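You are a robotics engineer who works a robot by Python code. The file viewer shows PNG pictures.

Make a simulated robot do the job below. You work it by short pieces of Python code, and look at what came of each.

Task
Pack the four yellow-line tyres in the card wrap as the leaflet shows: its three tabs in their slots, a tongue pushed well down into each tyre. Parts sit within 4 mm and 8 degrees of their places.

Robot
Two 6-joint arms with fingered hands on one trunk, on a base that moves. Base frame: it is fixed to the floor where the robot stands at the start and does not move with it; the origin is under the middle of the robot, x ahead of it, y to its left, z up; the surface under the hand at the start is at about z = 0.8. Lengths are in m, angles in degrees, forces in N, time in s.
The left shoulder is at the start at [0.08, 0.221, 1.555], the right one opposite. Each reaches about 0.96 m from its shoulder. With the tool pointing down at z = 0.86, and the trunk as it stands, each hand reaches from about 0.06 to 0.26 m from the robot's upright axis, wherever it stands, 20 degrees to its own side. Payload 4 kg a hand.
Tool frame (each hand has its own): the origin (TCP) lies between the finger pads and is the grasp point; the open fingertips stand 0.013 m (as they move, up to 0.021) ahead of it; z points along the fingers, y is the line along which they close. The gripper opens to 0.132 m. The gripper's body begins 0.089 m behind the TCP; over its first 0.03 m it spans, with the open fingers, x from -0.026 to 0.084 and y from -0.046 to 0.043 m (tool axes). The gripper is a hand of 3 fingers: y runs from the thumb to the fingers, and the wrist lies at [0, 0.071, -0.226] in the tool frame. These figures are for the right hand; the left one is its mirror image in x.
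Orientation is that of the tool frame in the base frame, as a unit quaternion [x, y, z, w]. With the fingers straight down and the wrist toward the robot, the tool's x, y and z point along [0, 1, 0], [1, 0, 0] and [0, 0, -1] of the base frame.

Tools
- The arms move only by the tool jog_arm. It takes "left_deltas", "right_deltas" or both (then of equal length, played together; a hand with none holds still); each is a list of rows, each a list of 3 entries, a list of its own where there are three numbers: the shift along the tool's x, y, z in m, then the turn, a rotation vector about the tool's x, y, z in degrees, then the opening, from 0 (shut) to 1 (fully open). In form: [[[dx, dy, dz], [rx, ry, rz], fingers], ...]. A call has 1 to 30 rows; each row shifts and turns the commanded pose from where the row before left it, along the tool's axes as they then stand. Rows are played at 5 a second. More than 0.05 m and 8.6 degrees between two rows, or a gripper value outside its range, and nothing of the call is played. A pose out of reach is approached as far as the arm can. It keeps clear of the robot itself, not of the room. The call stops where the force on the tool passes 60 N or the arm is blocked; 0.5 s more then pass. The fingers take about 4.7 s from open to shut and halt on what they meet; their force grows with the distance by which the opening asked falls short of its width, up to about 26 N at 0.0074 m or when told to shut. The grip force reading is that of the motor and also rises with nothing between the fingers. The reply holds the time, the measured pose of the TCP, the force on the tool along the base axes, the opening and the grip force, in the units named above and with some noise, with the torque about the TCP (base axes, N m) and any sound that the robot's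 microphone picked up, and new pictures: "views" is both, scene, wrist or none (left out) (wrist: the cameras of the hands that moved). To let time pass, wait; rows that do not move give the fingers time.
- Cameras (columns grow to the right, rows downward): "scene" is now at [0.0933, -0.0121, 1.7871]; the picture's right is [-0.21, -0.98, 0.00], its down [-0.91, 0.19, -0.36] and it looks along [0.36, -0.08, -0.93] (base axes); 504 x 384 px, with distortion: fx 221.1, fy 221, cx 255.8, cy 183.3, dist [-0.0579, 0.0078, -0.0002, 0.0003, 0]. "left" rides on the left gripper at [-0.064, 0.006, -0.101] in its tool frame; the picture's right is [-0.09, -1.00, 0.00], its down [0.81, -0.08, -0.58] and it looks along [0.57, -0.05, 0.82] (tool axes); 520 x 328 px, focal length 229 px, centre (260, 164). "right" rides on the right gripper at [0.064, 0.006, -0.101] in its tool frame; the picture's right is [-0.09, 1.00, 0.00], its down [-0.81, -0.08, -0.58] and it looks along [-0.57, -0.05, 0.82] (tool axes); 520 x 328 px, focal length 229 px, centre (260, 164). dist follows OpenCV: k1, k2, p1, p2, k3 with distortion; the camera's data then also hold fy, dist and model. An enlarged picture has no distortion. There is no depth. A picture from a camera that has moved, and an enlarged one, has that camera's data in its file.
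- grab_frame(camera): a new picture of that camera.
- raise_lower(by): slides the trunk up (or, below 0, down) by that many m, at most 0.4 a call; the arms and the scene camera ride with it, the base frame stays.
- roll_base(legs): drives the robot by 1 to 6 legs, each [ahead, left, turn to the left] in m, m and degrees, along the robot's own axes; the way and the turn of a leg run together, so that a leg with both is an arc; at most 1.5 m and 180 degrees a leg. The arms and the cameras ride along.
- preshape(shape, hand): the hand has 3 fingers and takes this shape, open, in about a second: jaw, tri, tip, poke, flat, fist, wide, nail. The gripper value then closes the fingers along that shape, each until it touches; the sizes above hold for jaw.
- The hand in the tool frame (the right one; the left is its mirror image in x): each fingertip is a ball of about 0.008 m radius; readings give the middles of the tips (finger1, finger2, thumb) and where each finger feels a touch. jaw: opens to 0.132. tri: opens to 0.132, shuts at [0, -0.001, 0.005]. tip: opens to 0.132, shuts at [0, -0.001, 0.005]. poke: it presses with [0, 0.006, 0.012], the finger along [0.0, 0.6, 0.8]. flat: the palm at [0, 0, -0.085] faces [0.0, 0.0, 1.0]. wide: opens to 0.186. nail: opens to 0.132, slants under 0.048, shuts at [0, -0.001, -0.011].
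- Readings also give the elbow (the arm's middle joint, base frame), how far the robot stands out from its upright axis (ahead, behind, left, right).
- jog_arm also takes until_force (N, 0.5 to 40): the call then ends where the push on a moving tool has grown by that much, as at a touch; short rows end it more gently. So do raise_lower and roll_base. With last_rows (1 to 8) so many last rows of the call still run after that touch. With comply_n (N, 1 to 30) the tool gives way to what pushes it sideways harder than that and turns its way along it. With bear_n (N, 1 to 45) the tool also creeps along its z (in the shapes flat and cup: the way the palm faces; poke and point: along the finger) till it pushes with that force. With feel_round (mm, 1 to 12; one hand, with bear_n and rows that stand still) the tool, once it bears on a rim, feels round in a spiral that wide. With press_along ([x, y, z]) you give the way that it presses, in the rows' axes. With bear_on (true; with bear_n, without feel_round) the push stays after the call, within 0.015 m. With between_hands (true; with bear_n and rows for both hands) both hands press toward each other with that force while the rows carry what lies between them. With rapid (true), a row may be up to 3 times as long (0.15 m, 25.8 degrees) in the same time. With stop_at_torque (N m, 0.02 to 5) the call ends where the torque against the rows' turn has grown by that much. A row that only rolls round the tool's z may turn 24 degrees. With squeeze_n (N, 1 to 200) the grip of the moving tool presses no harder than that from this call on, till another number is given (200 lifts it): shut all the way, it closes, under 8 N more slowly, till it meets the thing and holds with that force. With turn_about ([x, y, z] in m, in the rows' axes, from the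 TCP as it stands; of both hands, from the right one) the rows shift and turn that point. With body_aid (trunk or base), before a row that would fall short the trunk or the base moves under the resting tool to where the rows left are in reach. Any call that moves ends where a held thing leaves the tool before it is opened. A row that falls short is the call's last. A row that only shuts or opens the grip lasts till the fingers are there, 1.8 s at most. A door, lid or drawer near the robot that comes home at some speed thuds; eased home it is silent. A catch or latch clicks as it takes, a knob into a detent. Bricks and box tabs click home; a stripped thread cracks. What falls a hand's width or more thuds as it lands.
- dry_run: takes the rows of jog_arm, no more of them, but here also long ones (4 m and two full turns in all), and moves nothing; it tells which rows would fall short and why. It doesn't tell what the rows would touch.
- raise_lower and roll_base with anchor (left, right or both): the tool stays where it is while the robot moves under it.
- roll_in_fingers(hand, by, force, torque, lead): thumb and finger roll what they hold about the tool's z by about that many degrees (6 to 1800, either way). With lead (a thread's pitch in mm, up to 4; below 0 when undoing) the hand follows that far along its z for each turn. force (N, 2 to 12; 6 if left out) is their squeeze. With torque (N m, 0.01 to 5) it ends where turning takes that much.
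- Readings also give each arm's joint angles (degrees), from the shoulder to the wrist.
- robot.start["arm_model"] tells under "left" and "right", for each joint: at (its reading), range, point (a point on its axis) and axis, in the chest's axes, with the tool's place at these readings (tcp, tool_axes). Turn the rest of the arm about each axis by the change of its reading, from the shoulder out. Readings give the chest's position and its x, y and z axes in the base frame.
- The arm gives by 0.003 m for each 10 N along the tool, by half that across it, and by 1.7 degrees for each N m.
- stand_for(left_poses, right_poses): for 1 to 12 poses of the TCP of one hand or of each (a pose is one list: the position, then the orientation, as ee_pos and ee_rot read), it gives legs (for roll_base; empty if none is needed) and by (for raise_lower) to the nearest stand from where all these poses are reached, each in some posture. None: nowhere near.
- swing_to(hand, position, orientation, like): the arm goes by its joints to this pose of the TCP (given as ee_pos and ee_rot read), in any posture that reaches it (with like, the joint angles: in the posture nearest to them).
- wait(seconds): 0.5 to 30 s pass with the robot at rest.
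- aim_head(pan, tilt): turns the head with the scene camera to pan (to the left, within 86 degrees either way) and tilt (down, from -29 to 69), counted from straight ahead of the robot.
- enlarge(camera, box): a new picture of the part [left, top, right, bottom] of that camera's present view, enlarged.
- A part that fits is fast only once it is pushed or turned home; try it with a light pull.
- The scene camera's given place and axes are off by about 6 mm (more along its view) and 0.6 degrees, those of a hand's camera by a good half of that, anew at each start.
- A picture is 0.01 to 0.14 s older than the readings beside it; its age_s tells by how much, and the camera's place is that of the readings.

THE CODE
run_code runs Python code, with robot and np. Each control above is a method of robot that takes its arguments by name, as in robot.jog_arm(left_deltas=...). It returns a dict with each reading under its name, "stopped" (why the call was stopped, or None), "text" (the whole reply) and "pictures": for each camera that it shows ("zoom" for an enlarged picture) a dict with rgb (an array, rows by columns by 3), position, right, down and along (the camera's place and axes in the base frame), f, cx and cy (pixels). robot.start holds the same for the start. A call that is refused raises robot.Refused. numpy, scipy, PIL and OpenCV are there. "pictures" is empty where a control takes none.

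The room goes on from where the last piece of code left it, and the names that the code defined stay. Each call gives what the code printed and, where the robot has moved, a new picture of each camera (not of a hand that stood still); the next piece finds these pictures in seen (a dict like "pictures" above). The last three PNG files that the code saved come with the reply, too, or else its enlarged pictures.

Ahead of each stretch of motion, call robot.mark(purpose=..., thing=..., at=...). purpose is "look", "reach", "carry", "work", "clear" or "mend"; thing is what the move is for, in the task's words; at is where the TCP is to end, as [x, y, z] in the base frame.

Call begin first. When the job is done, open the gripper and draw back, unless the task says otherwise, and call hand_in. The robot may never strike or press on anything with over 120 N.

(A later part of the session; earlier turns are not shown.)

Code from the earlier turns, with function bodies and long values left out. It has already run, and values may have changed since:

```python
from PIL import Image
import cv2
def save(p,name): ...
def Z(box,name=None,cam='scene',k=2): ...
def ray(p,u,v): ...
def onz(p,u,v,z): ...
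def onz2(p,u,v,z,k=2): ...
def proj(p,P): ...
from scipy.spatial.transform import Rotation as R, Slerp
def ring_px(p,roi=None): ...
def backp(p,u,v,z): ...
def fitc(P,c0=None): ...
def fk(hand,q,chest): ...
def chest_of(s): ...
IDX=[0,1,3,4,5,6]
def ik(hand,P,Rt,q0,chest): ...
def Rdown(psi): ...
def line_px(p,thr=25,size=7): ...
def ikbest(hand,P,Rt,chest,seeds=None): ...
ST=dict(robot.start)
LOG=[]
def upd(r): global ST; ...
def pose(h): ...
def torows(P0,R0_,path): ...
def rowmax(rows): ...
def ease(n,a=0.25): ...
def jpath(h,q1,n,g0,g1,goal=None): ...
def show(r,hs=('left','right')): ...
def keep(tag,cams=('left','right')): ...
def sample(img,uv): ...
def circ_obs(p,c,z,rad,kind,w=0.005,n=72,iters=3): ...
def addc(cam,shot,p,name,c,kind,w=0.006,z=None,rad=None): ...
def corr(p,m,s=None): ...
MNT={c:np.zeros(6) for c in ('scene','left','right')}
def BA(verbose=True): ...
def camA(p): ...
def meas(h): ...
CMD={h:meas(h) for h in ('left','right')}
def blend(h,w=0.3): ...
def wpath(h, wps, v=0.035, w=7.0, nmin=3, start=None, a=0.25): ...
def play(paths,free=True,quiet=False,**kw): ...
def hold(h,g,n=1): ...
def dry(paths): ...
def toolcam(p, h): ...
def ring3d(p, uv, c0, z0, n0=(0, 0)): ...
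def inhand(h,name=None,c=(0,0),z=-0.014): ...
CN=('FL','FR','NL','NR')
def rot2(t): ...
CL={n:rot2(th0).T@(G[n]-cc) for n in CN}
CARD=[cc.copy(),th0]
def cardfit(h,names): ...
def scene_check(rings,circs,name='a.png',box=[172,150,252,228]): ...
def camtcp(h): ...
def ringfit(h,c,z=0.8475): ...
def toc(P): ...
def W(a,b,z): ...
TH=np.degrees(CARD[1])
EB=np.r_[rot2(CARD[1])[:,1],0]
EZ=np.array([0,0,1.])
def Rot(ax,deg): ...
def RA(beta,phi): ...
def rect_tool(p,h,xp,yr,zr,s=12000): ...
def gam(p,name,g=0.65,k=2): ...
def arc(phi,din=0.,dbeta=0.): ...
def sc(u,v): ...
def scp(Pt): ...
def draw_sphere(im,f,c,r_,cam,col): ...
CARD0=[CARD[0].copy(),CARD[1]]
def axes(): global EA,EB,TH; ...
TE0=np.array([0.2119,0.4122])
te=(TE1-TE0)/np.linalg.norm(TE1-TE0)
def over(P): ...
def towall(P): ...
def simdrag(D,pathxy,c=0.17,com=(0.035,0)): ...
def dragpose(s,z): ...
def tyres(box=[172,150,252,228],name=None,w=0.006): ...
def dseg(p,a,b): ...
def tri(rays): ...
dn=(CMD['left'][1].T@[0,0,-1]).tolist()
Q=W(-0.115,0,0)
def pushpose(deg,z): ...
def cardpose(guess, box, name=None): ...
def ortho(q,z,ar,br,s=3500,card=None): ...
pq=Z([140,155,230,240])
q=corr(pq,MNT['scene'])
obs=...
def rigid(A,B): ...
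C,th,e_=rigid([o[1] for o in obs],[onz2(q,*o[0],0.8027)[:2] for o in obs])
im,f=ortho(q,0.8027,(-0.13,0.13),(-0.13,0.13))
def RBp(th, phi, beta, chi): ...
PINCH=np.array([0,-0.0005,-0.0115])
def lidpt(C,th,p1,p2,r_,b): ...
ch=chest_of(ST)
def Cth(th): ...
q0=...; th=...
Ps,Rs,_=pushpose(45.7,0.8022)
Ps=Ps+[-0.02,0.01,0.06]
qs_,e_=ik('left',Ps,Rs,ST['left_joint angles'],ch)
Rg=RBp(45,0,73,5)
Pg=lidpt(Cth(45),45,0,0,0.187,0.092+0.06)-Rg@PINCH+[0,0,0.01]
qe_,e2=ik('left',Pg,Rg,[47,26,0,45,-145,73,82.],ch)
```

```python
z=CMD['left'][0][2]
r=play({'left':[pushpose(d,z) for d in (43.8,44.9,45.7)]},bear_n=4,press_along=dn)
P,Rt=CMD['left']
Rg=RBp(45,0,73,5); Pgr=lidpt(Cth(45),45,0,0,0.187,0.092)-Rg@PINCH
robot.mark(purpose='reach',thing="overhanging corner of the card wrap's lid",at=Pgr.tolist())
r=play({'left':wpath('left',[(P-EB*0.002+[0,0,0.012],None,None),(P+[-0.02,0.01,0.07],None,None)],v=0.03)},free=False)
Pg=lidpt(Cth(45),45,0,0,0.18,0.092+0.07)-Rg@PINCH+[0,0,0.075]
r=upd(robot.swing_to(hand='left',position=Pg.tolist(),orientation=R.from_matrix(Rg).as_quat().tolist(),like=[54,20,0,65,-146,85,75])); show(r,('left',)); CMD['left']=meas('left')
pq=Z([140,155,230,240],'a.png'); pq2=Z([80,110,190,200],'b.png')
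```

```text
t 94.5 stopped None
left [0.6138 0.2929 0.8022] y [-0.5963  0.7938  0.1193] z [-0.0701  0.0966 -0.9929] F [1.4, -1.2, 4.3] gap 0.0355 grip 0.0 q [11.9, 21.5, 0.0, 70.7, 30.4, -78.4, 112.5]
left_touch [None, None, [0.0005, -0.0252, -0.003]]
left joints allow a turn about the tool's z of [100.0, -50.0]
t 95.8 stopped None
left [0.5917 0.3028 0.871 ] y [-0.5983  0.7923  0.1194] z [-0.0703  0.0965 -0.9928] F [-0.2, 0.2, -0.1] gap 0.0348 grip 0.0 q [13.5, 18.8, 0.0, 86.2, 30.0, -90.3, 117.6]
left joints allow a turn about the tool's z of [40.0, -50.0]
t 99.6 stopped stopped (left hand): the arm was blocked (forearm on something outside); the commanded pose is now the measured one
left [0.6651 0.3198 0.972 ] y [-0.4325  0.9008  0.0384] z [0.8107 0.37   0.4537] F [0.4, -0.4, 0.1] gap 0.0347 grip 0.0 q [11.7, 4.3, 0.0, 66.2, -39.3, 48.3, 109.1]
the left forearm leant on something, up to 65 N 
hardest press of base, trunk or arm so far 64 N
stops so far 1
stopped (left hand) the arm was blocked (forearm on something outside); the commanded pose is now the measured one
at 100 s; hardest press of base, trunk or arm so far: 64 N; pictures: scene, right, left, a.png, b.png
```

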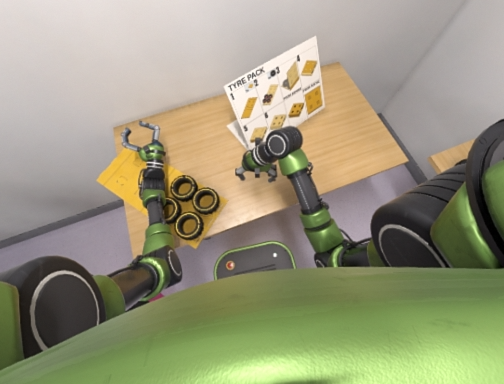

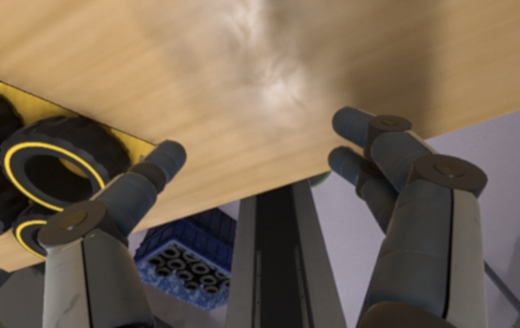

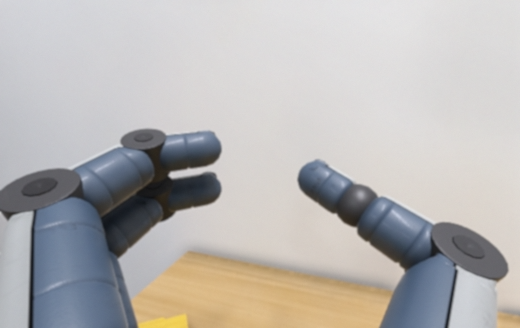

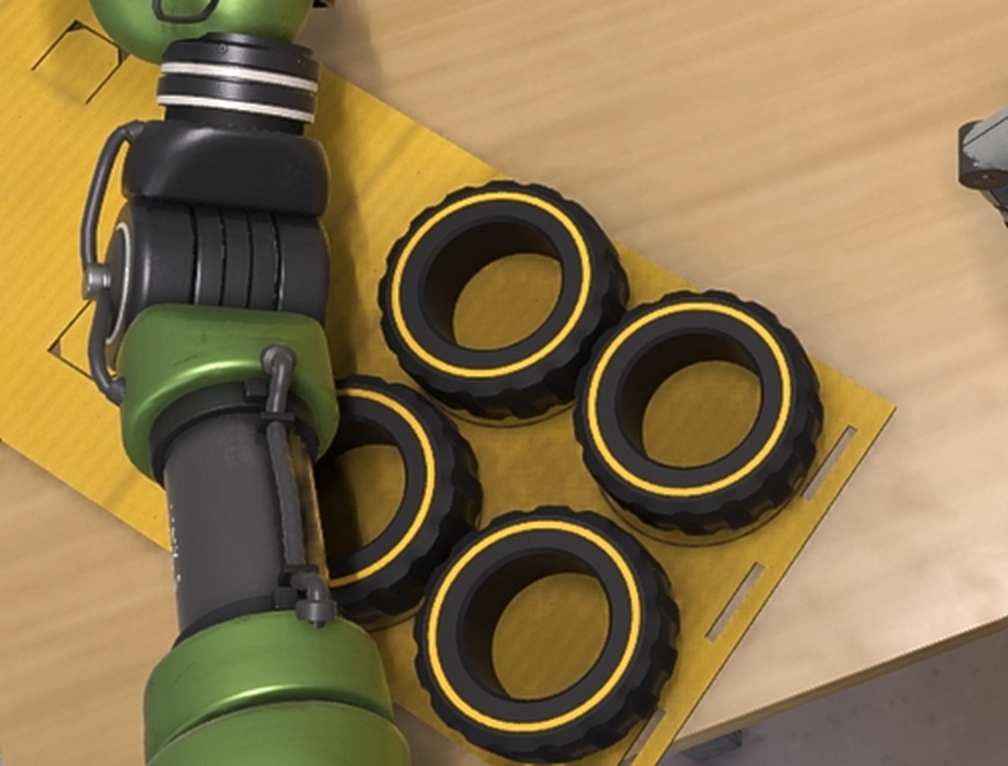

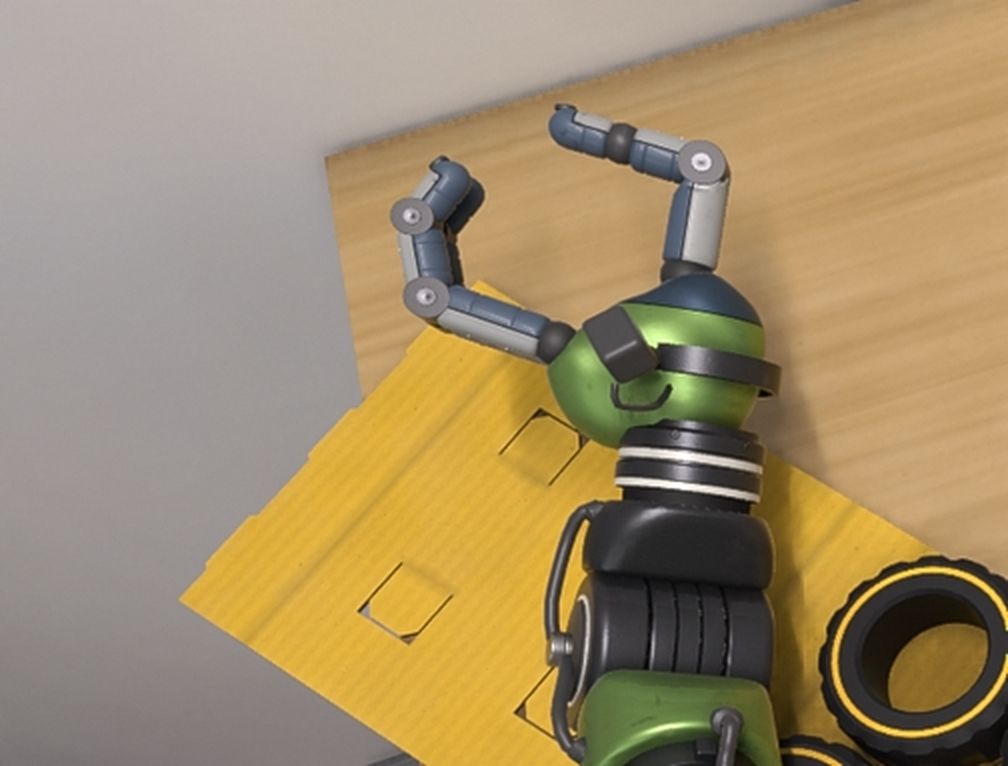

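```python
print(LOG[-1]['text'])
q=corr(pq2,MNT['scene']); q1=corr(pq,MNT['scene'])
o2=[((179,600),(0.402,0.1058)),((359,611),(0.3218,0.0654)),((409,644),(0.2877,0.0654)),((400,563),(0.3218,0.035)),((452,595),(0.2877,0.035)),((540,408),(0.3218,-0.0654)),((500,454),(0.3218,-0.035))]
o1=[((895,408),(-0.1155,-0.1057)),((850,426),(-0.1025,-0.0883)),((756,564),(-0.1025,-0.0183)),((707,636),(-0.1025,0.0183))]
C,th,e_=rigid([o[1] for o in o2+o1],[onz2(q,*o[0],0.8027)[:2] for o in o2]+[onz2(q1,*o[0],0.8027)[:2] for o in o1]); print(C,np.degrees(th),e_)
CARD[:]=[C,th]; axes(); TY=tyres([140,155,230,240],w=0.009); print('overhang',over(W(0.357,0.106,0)),over(W(0.335,0.092,0)),'near corner',(W(-0.1155,0.106,0)[:2]-TE0)@te)
def simpath(h,path,every=3):
    q0=np.array(ST[h+'_joint angles']); ch=chest_of(ST); Pm=fk(h,q0,ch)[0]; off=Pm-CMD[h][0]; out=[]
    for i,(P,Rt,g) in enumerate(path):
        q1,e_=ik(h,P+off,Rt,q0,ch); pp=fk(h,q1,ch)[2]; dq=np.abs(q1-q0).max(); q0=q1; out.append(q1)
        if i%every==0 or i==len(path)-1 or e_>1: print(i,np.round(P,3),np.round(q1[IDX]),round(e_,1),'dq',round(dq),'wrist',np.round(pp[5],3),'elbow',np.round(pp[3],3))
    return out
ch=chest_of(ST); print('wrist now',fk('left',ST['left_joint angles'],ch)[2][5])
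P,Rt=CMD['left']; qa=np.array(ST['left_joint angles']); qb,_=ik('left',P+[0,0.005,0.075],Rt,qa,ch)
Rg=RBp(TH,0,73,5); Pg=lidpt(C,TH,0,0,0.18,0.092+0.065)-Rg@PINCH+[0,0,0.065]; qc,_=ik('left',Pg,Rg,[54,20,0,65,-146,85,75],ch)
wps=[(P+[0,0.005,0.075],Rt,None)]+[(*fk('left',qb+(qc-qb)*s,ch)[:2],None) for s in (0.2,0.4,0.6,0.8)]+[(Pg,Rg,None),(lidpt(C,TH,0,0,0.184,0.092+0.04)-Rg@PINCH+[0,0,0.002],Rg,None)]
path=wpath('left',wps,v=0.04,w=7.5,a=0.15); _=simpath('left',path,2); dry({'left':path})
```

```text
time_s: 99.6
left_ee_pos: [0.6651, 0.3198, 0.972]
left_ee_rot: [-0.1, 0.513, 0.199, 0.829]
left_contact_force: [0.4, -0.4, 0.1]
left_ft_torque: [0.03, -0.01, 0.0]
left_finger_gap: 0.0347
left_gripper_force: 0.0
left_shape: nail
left_fingertips: [[-0.0119, 0.0254, -0.0098], [0.0121, 0.0255, -0.0108], [-0.0002, -0.0271, -0.0121]]
left_joint angles: [11.7, 4.3, 0.0, 66.2, -39.3, 48.3, 109.1]
left_elbow: [0.1469, 0.2334, 1.0239]
right_ee_pos: [0.3922, -0.0766, 0.9069]
right_ee_rot: [0.996, -0.09, 0.0, -0.003]
right_contact_force: [0.0, -0.8, 0.3]
right_ft_torque: [-0.01, -0.01, -0.03]
right_finger_gap: 0.0775
right_gripper_force: 0.1
right_shape: jaw
right_fingertips: [[0.0126, 0.0467, 0.0047], [-0.0119, 0.0475, 0.0047], [0.0005, -0.0481, 0.0046]]
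right_joint angles: [-13.3, -8.8, 0.0, 124.5, 36.7, -95.5, 123.8]
right_elbow: [0.0614, -0.2242, 1.0206]
the left forearm leant on something, up to 65 N
trunk travel left (down, up): [-0.65, 0.19]
robot x, y, heading: [-0.0005, -0.0024, 0.0]
stands out: [0.681, 0.29, 0.373, 0.303]
chest position: [0.0043, 0.0045, 1.394]
chest axes: [[1.0, -0.0009, -0.003], [0.0009, 1.0, -0.0028], [0.003, 0.0028, 1.0]]
head pan, tilt: [-11.9, 68.4]
hardest press of base, trunk or arm so far: 64 N
stops so far: 1
stopped (left hand): the arm was blocked (forearm on something outside); the commanded pose is now the measured one
[0.3674 0.1978] 46.36328361442498 0.0008919786547511369
FL (35, array([ 0.0012, -0.0035]), np.float64(0.0403))
FR (72, array([ 0.0001, -0.0032]), np.float64(0.0403))
NL (72, array([-0.0022, -0.0014]), np.float64(0.0403))
NR (72, array([ 0.0002, -0.0053]), np.float64(0.0403))
overhang 0.0710208798696178 0.04638185662355089 near corner -0.032028671399075115
wrist now [0.4474 0.2996 0.8724]
0 [0.665 0.319 0.979] [ 12.   4.  68. -40.  47. 111.] 0.0 dq 2 wrist [0.447 0.3   0.88 ] elbow [0.14  0.237 1.022]
2 [0.665 0.321 1.031] [ 12.   1.  81. -48.  40. 121.] 0.0 dq 7 wrist [0.447 0.302 0.931] elbow [0.122 0.233 1.019]
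4 [0.665 0.33  1.057] [ 15.   1.  84. -58.  42. 123.] 0.0 dq 6 wrist [0.449 0.326 0.951] elbow [0.124 0.237 1.019]
6 [0.665 0.343 1.064] [ 21.   4.  82. -68.  48. 118.] 0.0 dq 5 wrist [0.452 0.365 0.954] elbow [0.136 0.246 1.022]
8 [0.664 0.355 1.059] [ 26.   6.  80. -79.  54. 113.] 0.0 dq 6 wrist [0.45  0.407 0.96 ] elbow [0.147 0.257 1.024]
10 [0.659 0.37  1.041] [ 32.   8.  77. -89.  60. 107.] 0.0 dq 5 wrist [0.445 0.448 0.963] elbow [0.156 0.271 1.028]
12 [0.647 0.393 1.011] [  37.   10.   76. -102.   67.  103.] 0.0 dq 6 wrist [0.432 0.494 0.971] elbow [0.163 0.288 1.032]
14 [0.625 0.425 0.97 ] [  44.   13.   73. -114.   74.   97.] 0.0 dq 6 wrist [0.414 0.541 0.976] elbow [0.168 0.308 1.037]
16 [0.585 0.467 0.924] [  50.   16.   71. -127.   81.   90.] 0.0 dq 7 wrist [0.387 0.59  0.983] elbow [0.169 0.33  1.043]
18 [0.519 0.517 0.891] [  58.   18.   69. -139.   90.   85.] 0.0 dq 6 wrist [0.342 0.641 0.995] elbow [0.161 0.353 1.049]
20 [0.491 0.536 0.849] [  60.   20.   64. -147.   90.   80.] 0.0 dq 4 wrist [0.334 0.658 0.982] elbow [0.163 0.368 1.055]
22 [0.507 0.525 0.806] [  57.   23.   53. -147.   81.   77.] 0.0 dq 5 wrist [0.35  0.647 0.94 ] elbow [0.176 0.376 1.062]
23 [0.51  0.522 0.801] [  57.   23.   51. -147.   80.   77.] 0.0 dq 2 wrist [0.353 0.645 0.934] elbow [0.179 0.377 1.063]
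left 24 rows, max (np.float64(0.047483629100343094), np.float64(7.225767924774817))
every row is in reach
left fingertips at the last pose, as now bent (base frame): [[0.498, 0.51, 0.828], [0.512, 0.53, 0.829], [0.492, 0.531, 0.778]]
at 100 s; hardest press of base, trunk or arm so far: 64 N; pictures: scene, 265_zoom.png
```

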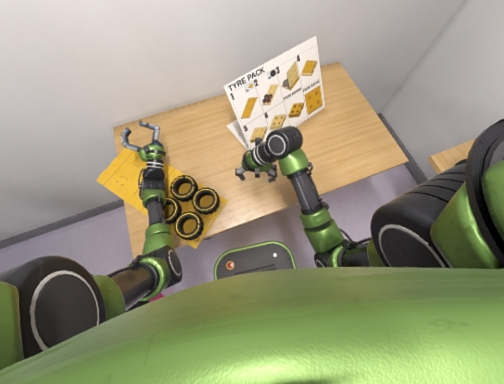

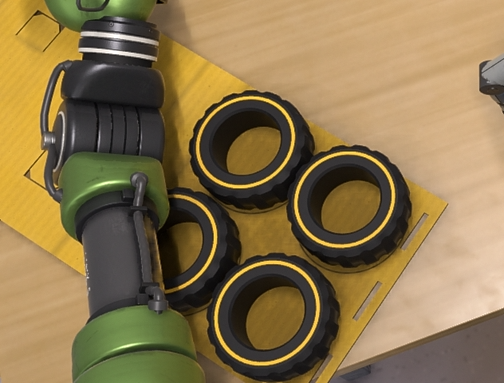

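```python
robot.mark(purpose='mend',thing="lift the left forearm clear and go on to the overhanging corner of the card wrap's lid",at=path[-1][0].tolist())
r=play({'left':path}); print(r['chest position'],r['robot x, y, heading'])
pq=Z([140,155,230,250],'a.png'); pq2=Z([80,110,190,200],'b.png')
```

```text
OFF left [-0.0021 -0.0058 -0.0011]
t 105.6 stopped None
left [0.5083 0.5173 0.7992] y [ 0.2326 -0.1796  0.9559] z [ 0.7479 -0.5953 -0.2938] F [-0.1, -1.3, 0.5] gap 0.0347 grip 0.0 q [56.8, 22.6, 0.0, 51.8, -146.6, 79.8, 77.2]
left joints allow a turn about the tool's z of [120.0, -30.0]
hardest press of base, trunk or arm so far 64 N
stops so far 1
[0.0029, 0.0013, 1.3951] [-0.0037, 0.0027, -0.0]
at 106 s; hardest press of base, trunk or arm so far: 64 N; pictures: scene, left, a.png, b.png
```

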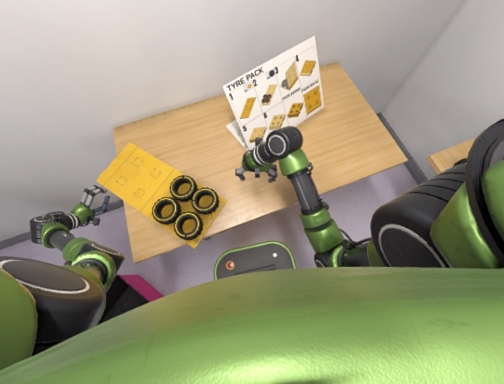

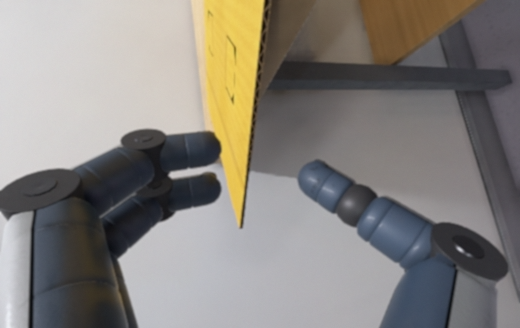

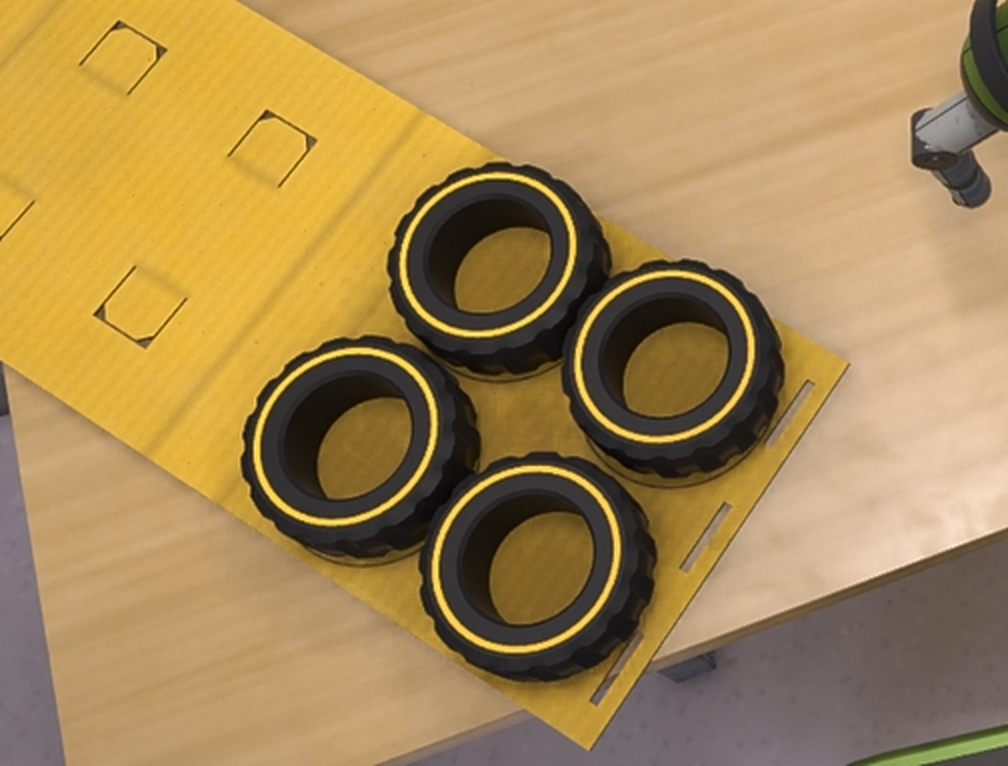

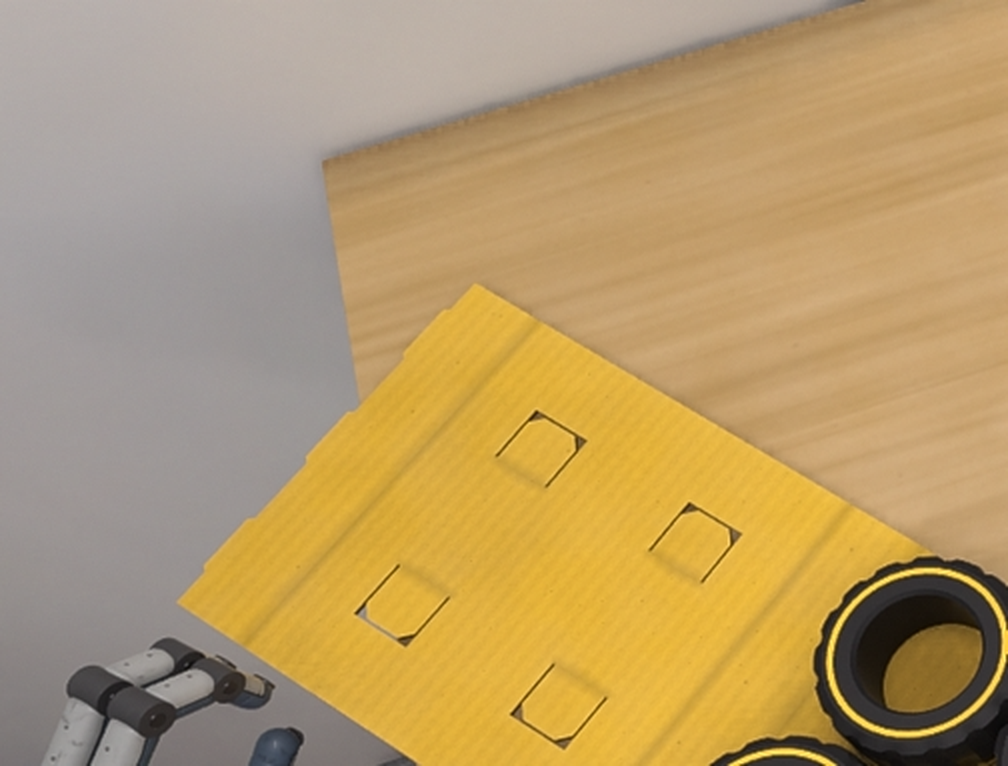

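```python
CMD['left']=meas('left')
q=corr(pq2,MNT['scene']); q1=corr(pq,MNT['scene'])
o2=[((177,602),(0.402,0.1058)),((356,613),(0.3218,0.0654)),((406,646),(0.2877,0.0654)),((537,410),(0.3218,-0.0654)),((475,283),(0.402,-0.1058)),((512,714),(0.2199,0.0654)),((742,535),(0.1859,-0.0654))]
o1=[((849,364),(-0.1155,-0.1057)),((590,750),(-0.1155,0.1057)),((724,502),(-0.1025,-0.0183)),((680,567),(-0.1025,0.0183))]
C,th,e_=rigid([o[1] for o in o2+o1],[onz2(q,*o[0],0.8027)[:2] for o in o2]+[onz2(q1,*o[0],0.8027)[:2] for o in o1]); print(C,np.degrees(th),e_,'table corner',onz2(q,322,160,0.8))
CARD[:]=[C,th]; axes()
RP,BP=0.185,0.088
Rg=RBp(TH,0,75,5); Pg=lidpt(C,TH,0,0,RP,BP)-Rg@PINCH+[0,0,0.002]
robot.mark(purpose='reach',thing="overhanging corner of the card wrap's lid",at=Pg.tolist())
r=play({'left':wpath('left',[(Pg,Rg,0.16)],v=0.014)})
gam(Z([160,90,360,240],cam='left'),'a.png',.8)
if r['stopped'] is None:
    r=play({'left':hold('left',0.0,3)},squeeze_n=7); print(r['left_fingertips'],r['left_ft_torque'])
gam(Z([160,90,360,240],cam='left'),'b.png',.8)
```

```text
[0.3676 0.1978] 46.38901873930986 0.0007267711858720827 table corner [0.8222 0.4985 0.8   ]
t 107.2 stopped None
left [0.5413 0.495  0.8015] y [ 0.2028 -0.1591  0.9662] z [ 0.7559 -0.6019 -0.2577] F [0.2, 0.6, 0.5] gap 0.0221 grip 0.0 q [52.8, 23.6, 0.0, 49.3, -143.7, 76.7, 79.0]
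left joints allow a turn about the tool's z of [120.0, -30.0]
hardest press of base, trunk or arm so far 64 N
stops so far 1
t 108.7 stopped None
left [0.5416 0.4948 0.8018] y [ 0.1992 -0.1578  0.9672] z [ 0.7567 -0.6023 -0.2541] F [-0.4, 0.0, -0.6] gap 0.0008 grip 7.0 q [52.8, 23.5, 0.0, 49.4, -143.6, 76.7, 79.0]
left_mean force [0.08, -0.03, 0.03]
left_touch [[-0.0075, 0.002, -0.0035], [0.0152, 0.003, -0.0043], [0.0001, -0.0029, -0.0137]]
right_mean force [0.01, 0.1, -0.01]
left joints allow a turn about the tool's z of [120.0, -30.0]
hardest press of base, trunk or arm so far 64 N
stops so far 1
[[-0.0114, 0.0081, -0.0113], [0.0119, 0.0096, -0.0114], [-0.0001, -0.0099, -0.0129]] [-0.01, -0.05, 0.0]
at 109 s; hardest press of base, trunk or arm so far: 64 N; pictures: scene, left, a.png, b.png
```

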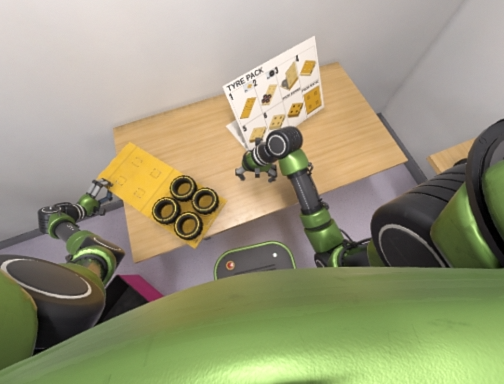

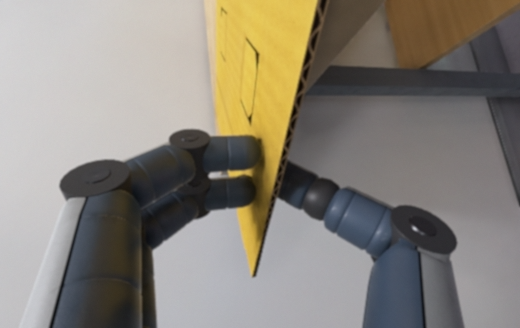

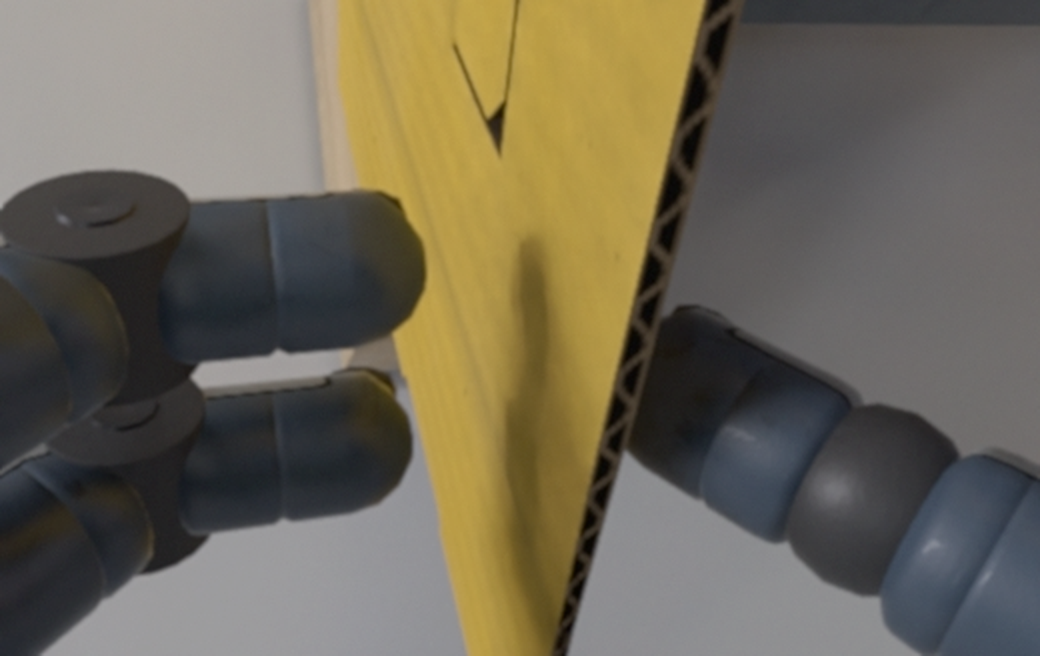

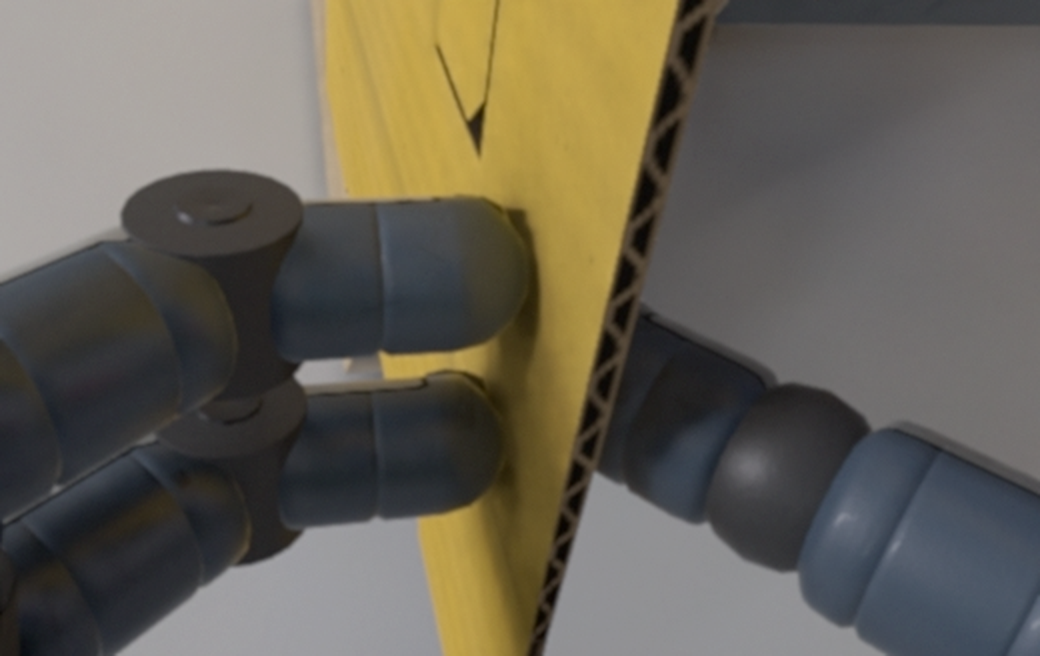

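```python
def lidpose(C,th,p1,p2,be,g=0.):
    Rt=RBp(th,p2,be,5); return lidpt(C,th,p1,p2,RP,BP)-Rt@PINCH,Rt,g
path=[lidpose(C,TH,25*s,25*s,75+11*s) for s in ease(9)]; path+=[path[-1]]*3
_=simpath('left',path,4)
robot.mark(purpose='work',thing="fold the card wrap's lid up",at=path[-1][0].tolist())
r=play({'left':path}); print(r['left_ft_torque'])
pq=Z([90,120,235,250],'a.png'); save(robot.grab_frame(camera='left')['pictures']['left'],'b.png')
```

```text
0 [0.543 0.493 0.802] [  53.   23.   50. -144.   76.   79.] 0.0 dq 1 wrist [0.382 0.618 0.93 ] elbow [0.19  0.366 1.065]
4 [0.538 0.488 0.858] [  55.   15.   66. -135.   75.   72.] 0.0 dq 4 wrist [0.352 0.603 0.956] elbow [0.158 0.332 1.044]
8 [0.528 0.477 0.899] [  56.   11.   75. -128.   74.   65.] 0.0 dq 1 wrist [0.329 0.59  0.972] elbow [0.139 0.31  1.034]
11 [0.528 0.477 0.899] [  56.   11.   75. -128.   74.   65.] 0.0 dq 0 wrist [0.329 0.59  0.972] elbow [0.139 0.31  1.034]
t 111.2 stopped None
left [0.5292 0.4799 0.9009] y [-0.2375 -0.3528  0.905 ] z [ 0.7934 -0.608  -0.0289] F [0.7, -1.1, -0.5] gap 0.0004 grip 7.5 q [56.1, 10.8, 0.0, 75.2, -127.4, 74.4, 64.8]
left_mean force [0.23, 0.44, -0.77]
left_touch [[-0.0118, 0.0018, -0.0095], [0.0106, 0.0001, -0.0108], [0.0004, -0.0013, -0.0126]]
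right_mean force [-0.19, 0.25, 0.04]
left joints allow a turn about the tool's z of [130.0, -80.0]
hardest press of base, trunk or arm so far 64 N
stops so far 1
[-0.02, -0.04, -0.04]
at 111 s; hardest press of base, trunk or arm so far: 64 N; pictures: scene, left, a.png, b.png
```

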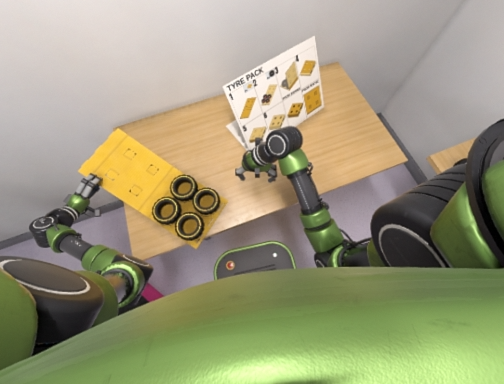

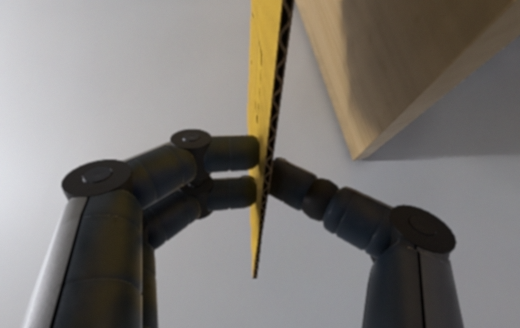

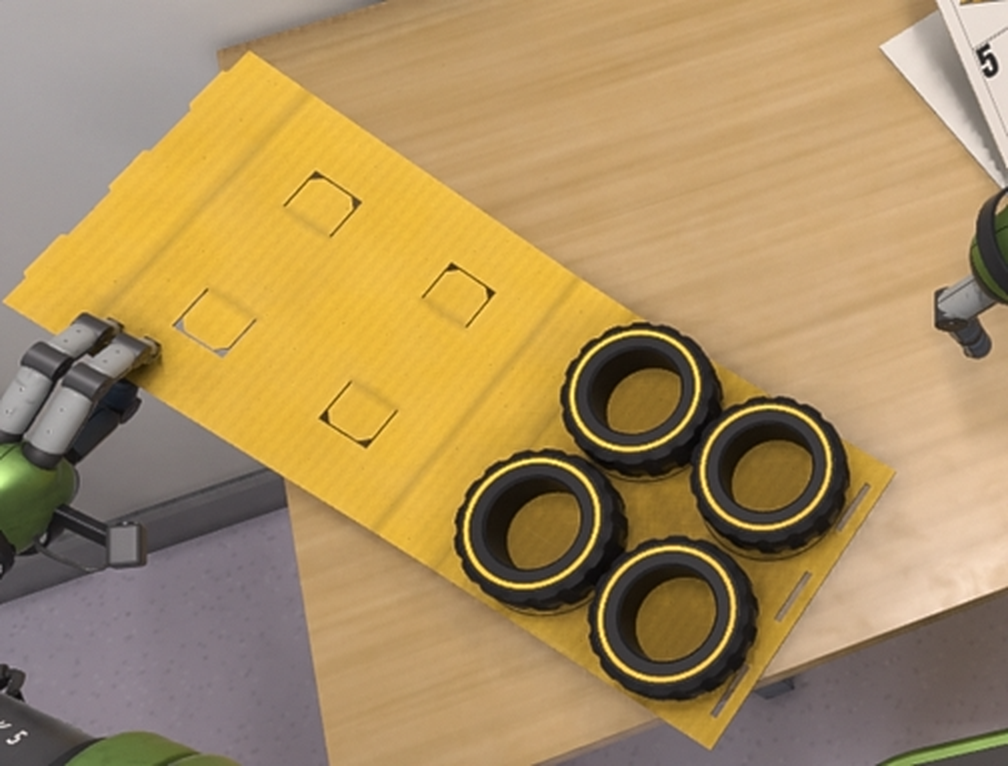

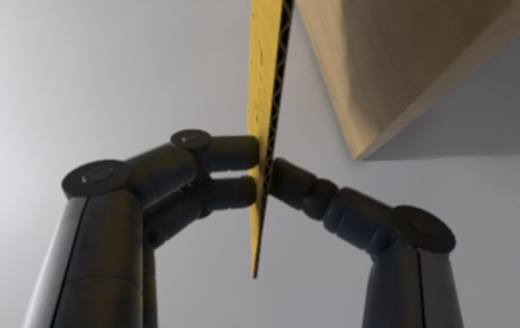

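```python
Cs,ths=C.copy(),TH; Ce,the=np.array([0.429,0.117]),2.6
def interpcard(Cs,ths,Ce,the,s):
    qa=Cs+rot2(np.radians(ths))@[-0.115,0]; qb=Ce+rot2(np.radians(the))@[-0.115,0]; th=ths+(the-ths)*s
    return qa+(qb-qa)*s+rot2(np.radians(th))@[0.115,0],th
path=[lidpose(*interpcard(Cs,ths,Ce,the,0.8*s),25,25,86+2*s) for s in ease(20,0.2)]
_=simpath('left',path,5)
_=simpath('left',[path[-1],lidpose(Ce,the,25,25,88),lidpose(Ce,the,35,35,88)],1)
```

```text
0 [0.53  0.476 0.899] [  56.   11.   75. -128.   74.   65.] 0.0 dq 0 wrist [0.331 0.59  0.972] elbow [0.14  0.311 1.034]
5 [0.585 0.436 0.899] [  48.   18.   66. -126.   73.   62.] 0.0 dq 3 wrist [0.406 0.579 0.97 ] elbow [0.179 0.332 1.049]
10 [0.648 0.374 0.899] [  38.   28.   50. -124.   71.   56.] 0.0 dq 4 wrist [0.498 0.549 0.968] elbow [0.242 0.349 1.08 ]
15 [0.697 0.302 0.899] [  29.   46.   15. -119.   65.   40.] 0.0 dq 14 wrist [0.584 0.503 0.966] elbow [0.338 0.366 1.163]
16 [0.704 0.289 0.899] [  28.   48.   12. -118.   64.   39.] 3.7 dq 3 wrist [0.594 0.49  0.969] elbow [0.348 0.362 1.173]
17 [0.709 0.279 0.899] [  27.   48.   12. -119.   63.   40.] 6.5 dq 1 wrist [0.601 0.481 0.972] elbow [0.351 0.357 1.174]
18 [0.712 0.274 0.899] [  26.   48.   12. -119.   63.   40.] 8.2 dq 1 wrist [0.605 0.476 0.973] elbow [0.353 0.355 1.175]
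19 [0.713 0.272 0.899] [  26.   48.   12. -119.   63.   40.] 8.7 dq 0 wrist [0.606 0.474 0.974] elbow [0.354 0.354 1.175]
0 [0.713 0.272 0.899] [  26.   48.   12. -119.   63.   40.] 8.7 dq 63 wrist [0.606 0.474 0.974] elbow [0.354 0.354 1.175]
1 [0.738 0.208 0.899] [  19.   50.   12. -121.   61.   41.] 24.9 dq 7 wrist [0.642 0.413 0.988] elbow [0.373 0.322 1.182]
2 [0.718 0.207 0.934] [  20.   50.   12. -114.   65.   30.] 2.2 dq 12 wrist [0.64  0.426 0.992] elbow [0.372 0.328 1.185]
at 111 s; hardest press of base, trunk or arm so far: 64 N; pictures: none, as the robot has not moved
```

```python
path=[lidpose(*interpcard(Cs,ths,Ce,the,0.8*s),25+15*s,25+15*s,86-2*s) for s in ease(20,0.2)]
qq=simpath('left',path+[lidpose(Ce,the,45,45,84)],5)
if min(x[3] for x in qq)>25:
    robot.mark(purpose='carry',thing="card wrap back to its place, by its raised lid",at=lidpose(Ce,the,45,45,84)[0].tolist())
    r=play({'left':path}); print(r['left_ft_torque'])
    cp=cardpose([interpcard(Cs,ths,Ce,the,0.8)[0],np.radians(11.4)],[150,140,255,235],'a.png'); pq=Z([150,140,255,235])
```

```text
0 [0.53  0.476 0.899] [  56.   11.   75. -128.   74.   65.] 0.0 dq 0 wrist [0.331 0.59  0.972] elbow [0.14  0.31  1.034]
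5 [0.58  0.432 0.912] [  48.   15.   72. -127.   73.   62.] 0.0 dq 2 wrist [0.396 0.57  0.983] elbow [0.168 0.319 1.042]
10 [0.633 0.366 0.929] [  38.   20.   67. -125.   71.   57.] 0.0 dq 2 wrist [0.473 0.532 0.997] elbow [0.207 0.323 1.056]
15 [0.671 0.295 0.944] [  30.   25.   61. -122.   70.   51.] 0.0 dq 2 wrist [0.539 0.485 1.008] elbow [0.245 0.317 1.071]
20 [0.692 0.206 0.965] [  21.   30.   55. -118.   70.   42.] 0.0 dq 7 wrist [0.599 0.419 1.021] elbow [0.284 0.299 1.089]
t 115.7 stopped None
left [0.6818 0.2644 0.9503] y [-0.6008 -0.2242  0.7674] z [ 0.324  -0.9458 -0.0226] F [0.3, 0.8, -0.4] gap 0.0007 grip 6.7 q [26.7, 26.3, 0.0, 59.2, -121.1, 69.4, 48.9]
left_touch [[-0.0147, 0.0027, -0.0061], [0.0116, 0.0001, -0.0112], [0.0005, -0.0015, -0.0126]]
left joints allow a turn about the tool's z of [90.0, -60.0]
hardest press of base, trunk or arm so far 64 N
stops so far 1
[-0.06, 0.12, -0.03]
card [0.408 0.115] 14.461345820612427 {'FL': [0.0054, 0.0022], 'FR': [0.0032, -0.0013], 'NL': [-0.0044, 0.0014], 'NR': [-0.0041, -0.0023]}
at 116 s; hardest press of base, trunk or arm so far: 64 N; pictures: scene, left, a.png
```

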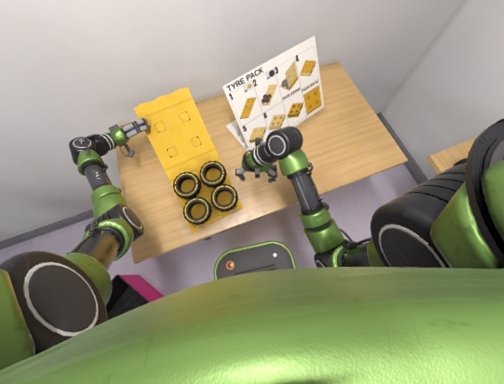

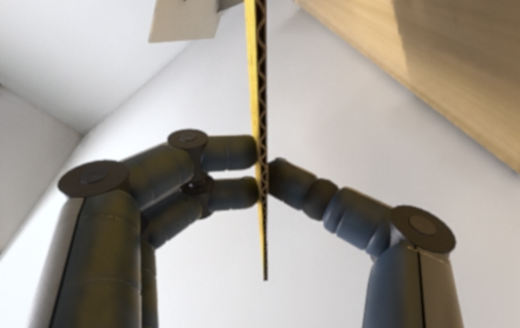

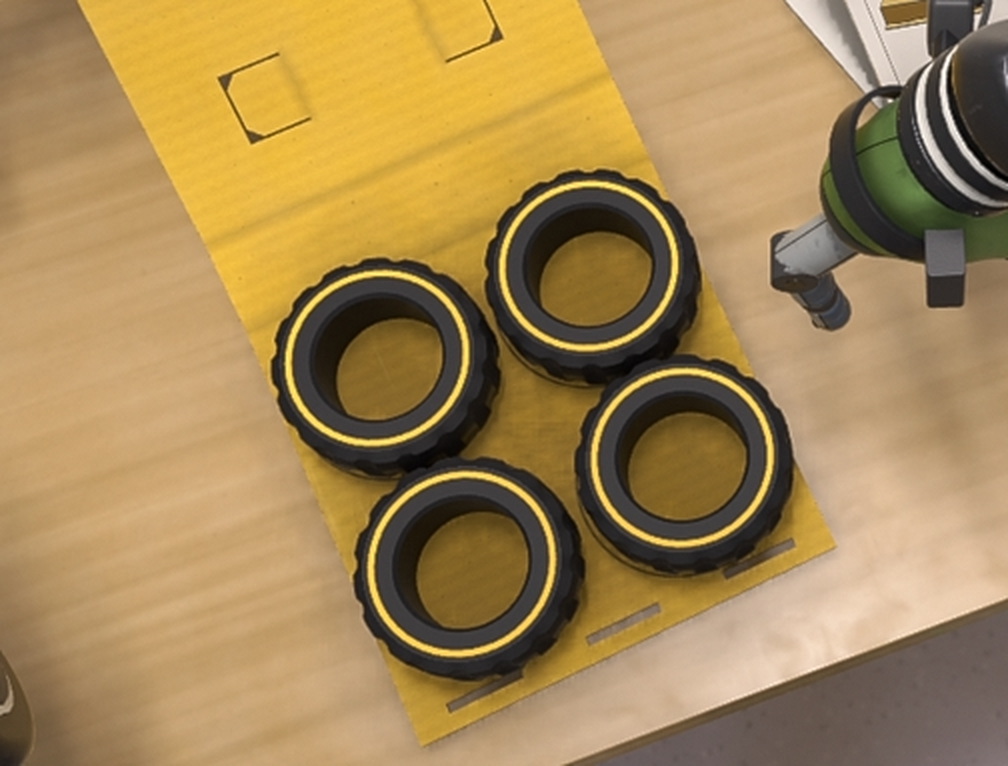

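```python
q=corr(pq,MNT['scene'])
for n,uv in dict(FL=(378,358),FR=(588,266),NL=(463,564),NR=(684,457)).items():
    c=onz2(q,*uv,0.85); u_,x=circ_obs(q,c,0.85,0.0403,'ring',0.006); print(n,x,ring3d(q,u_,x,0.85))
pq2=Z([115,75,265,235],'a.png')
gam(Z([200,0,520,200],cam='left'),'b.png',.8); gam(Z([0,0,300,260],cam='right'),'c.png',.8)
```

```text
FL [0.4468 0.1799 0.0424] (array([0.4384, 0.1753, 0.8678]), array([-8.3069, -1.8337]), np.float64(3.574136198966896e-05))
FR [0.4718 0.0753 0.0424] (array([0.4629, 0.0731, 0.8676]), array([-8.4104, -1.8318]), np.float64(2.9301995036526745e-05))
NL [0.3386 0.1531 0.0412] (array([0.3374, 0.1525, 0.8528]), array([-8.3084, -1.8987]), np.float64(3.826718250487282e-05))
NR [0.3663 0.0476 0.0412] (array([0.3649, 0.0473, 0.8529]), array([-8.1917, -2.022 ]), np.float64(3.7440412911583e-05))
at 116 s; hardest press of base, trunk or arm so far: 64 N; pictures: a.png, b.png, c.png
```

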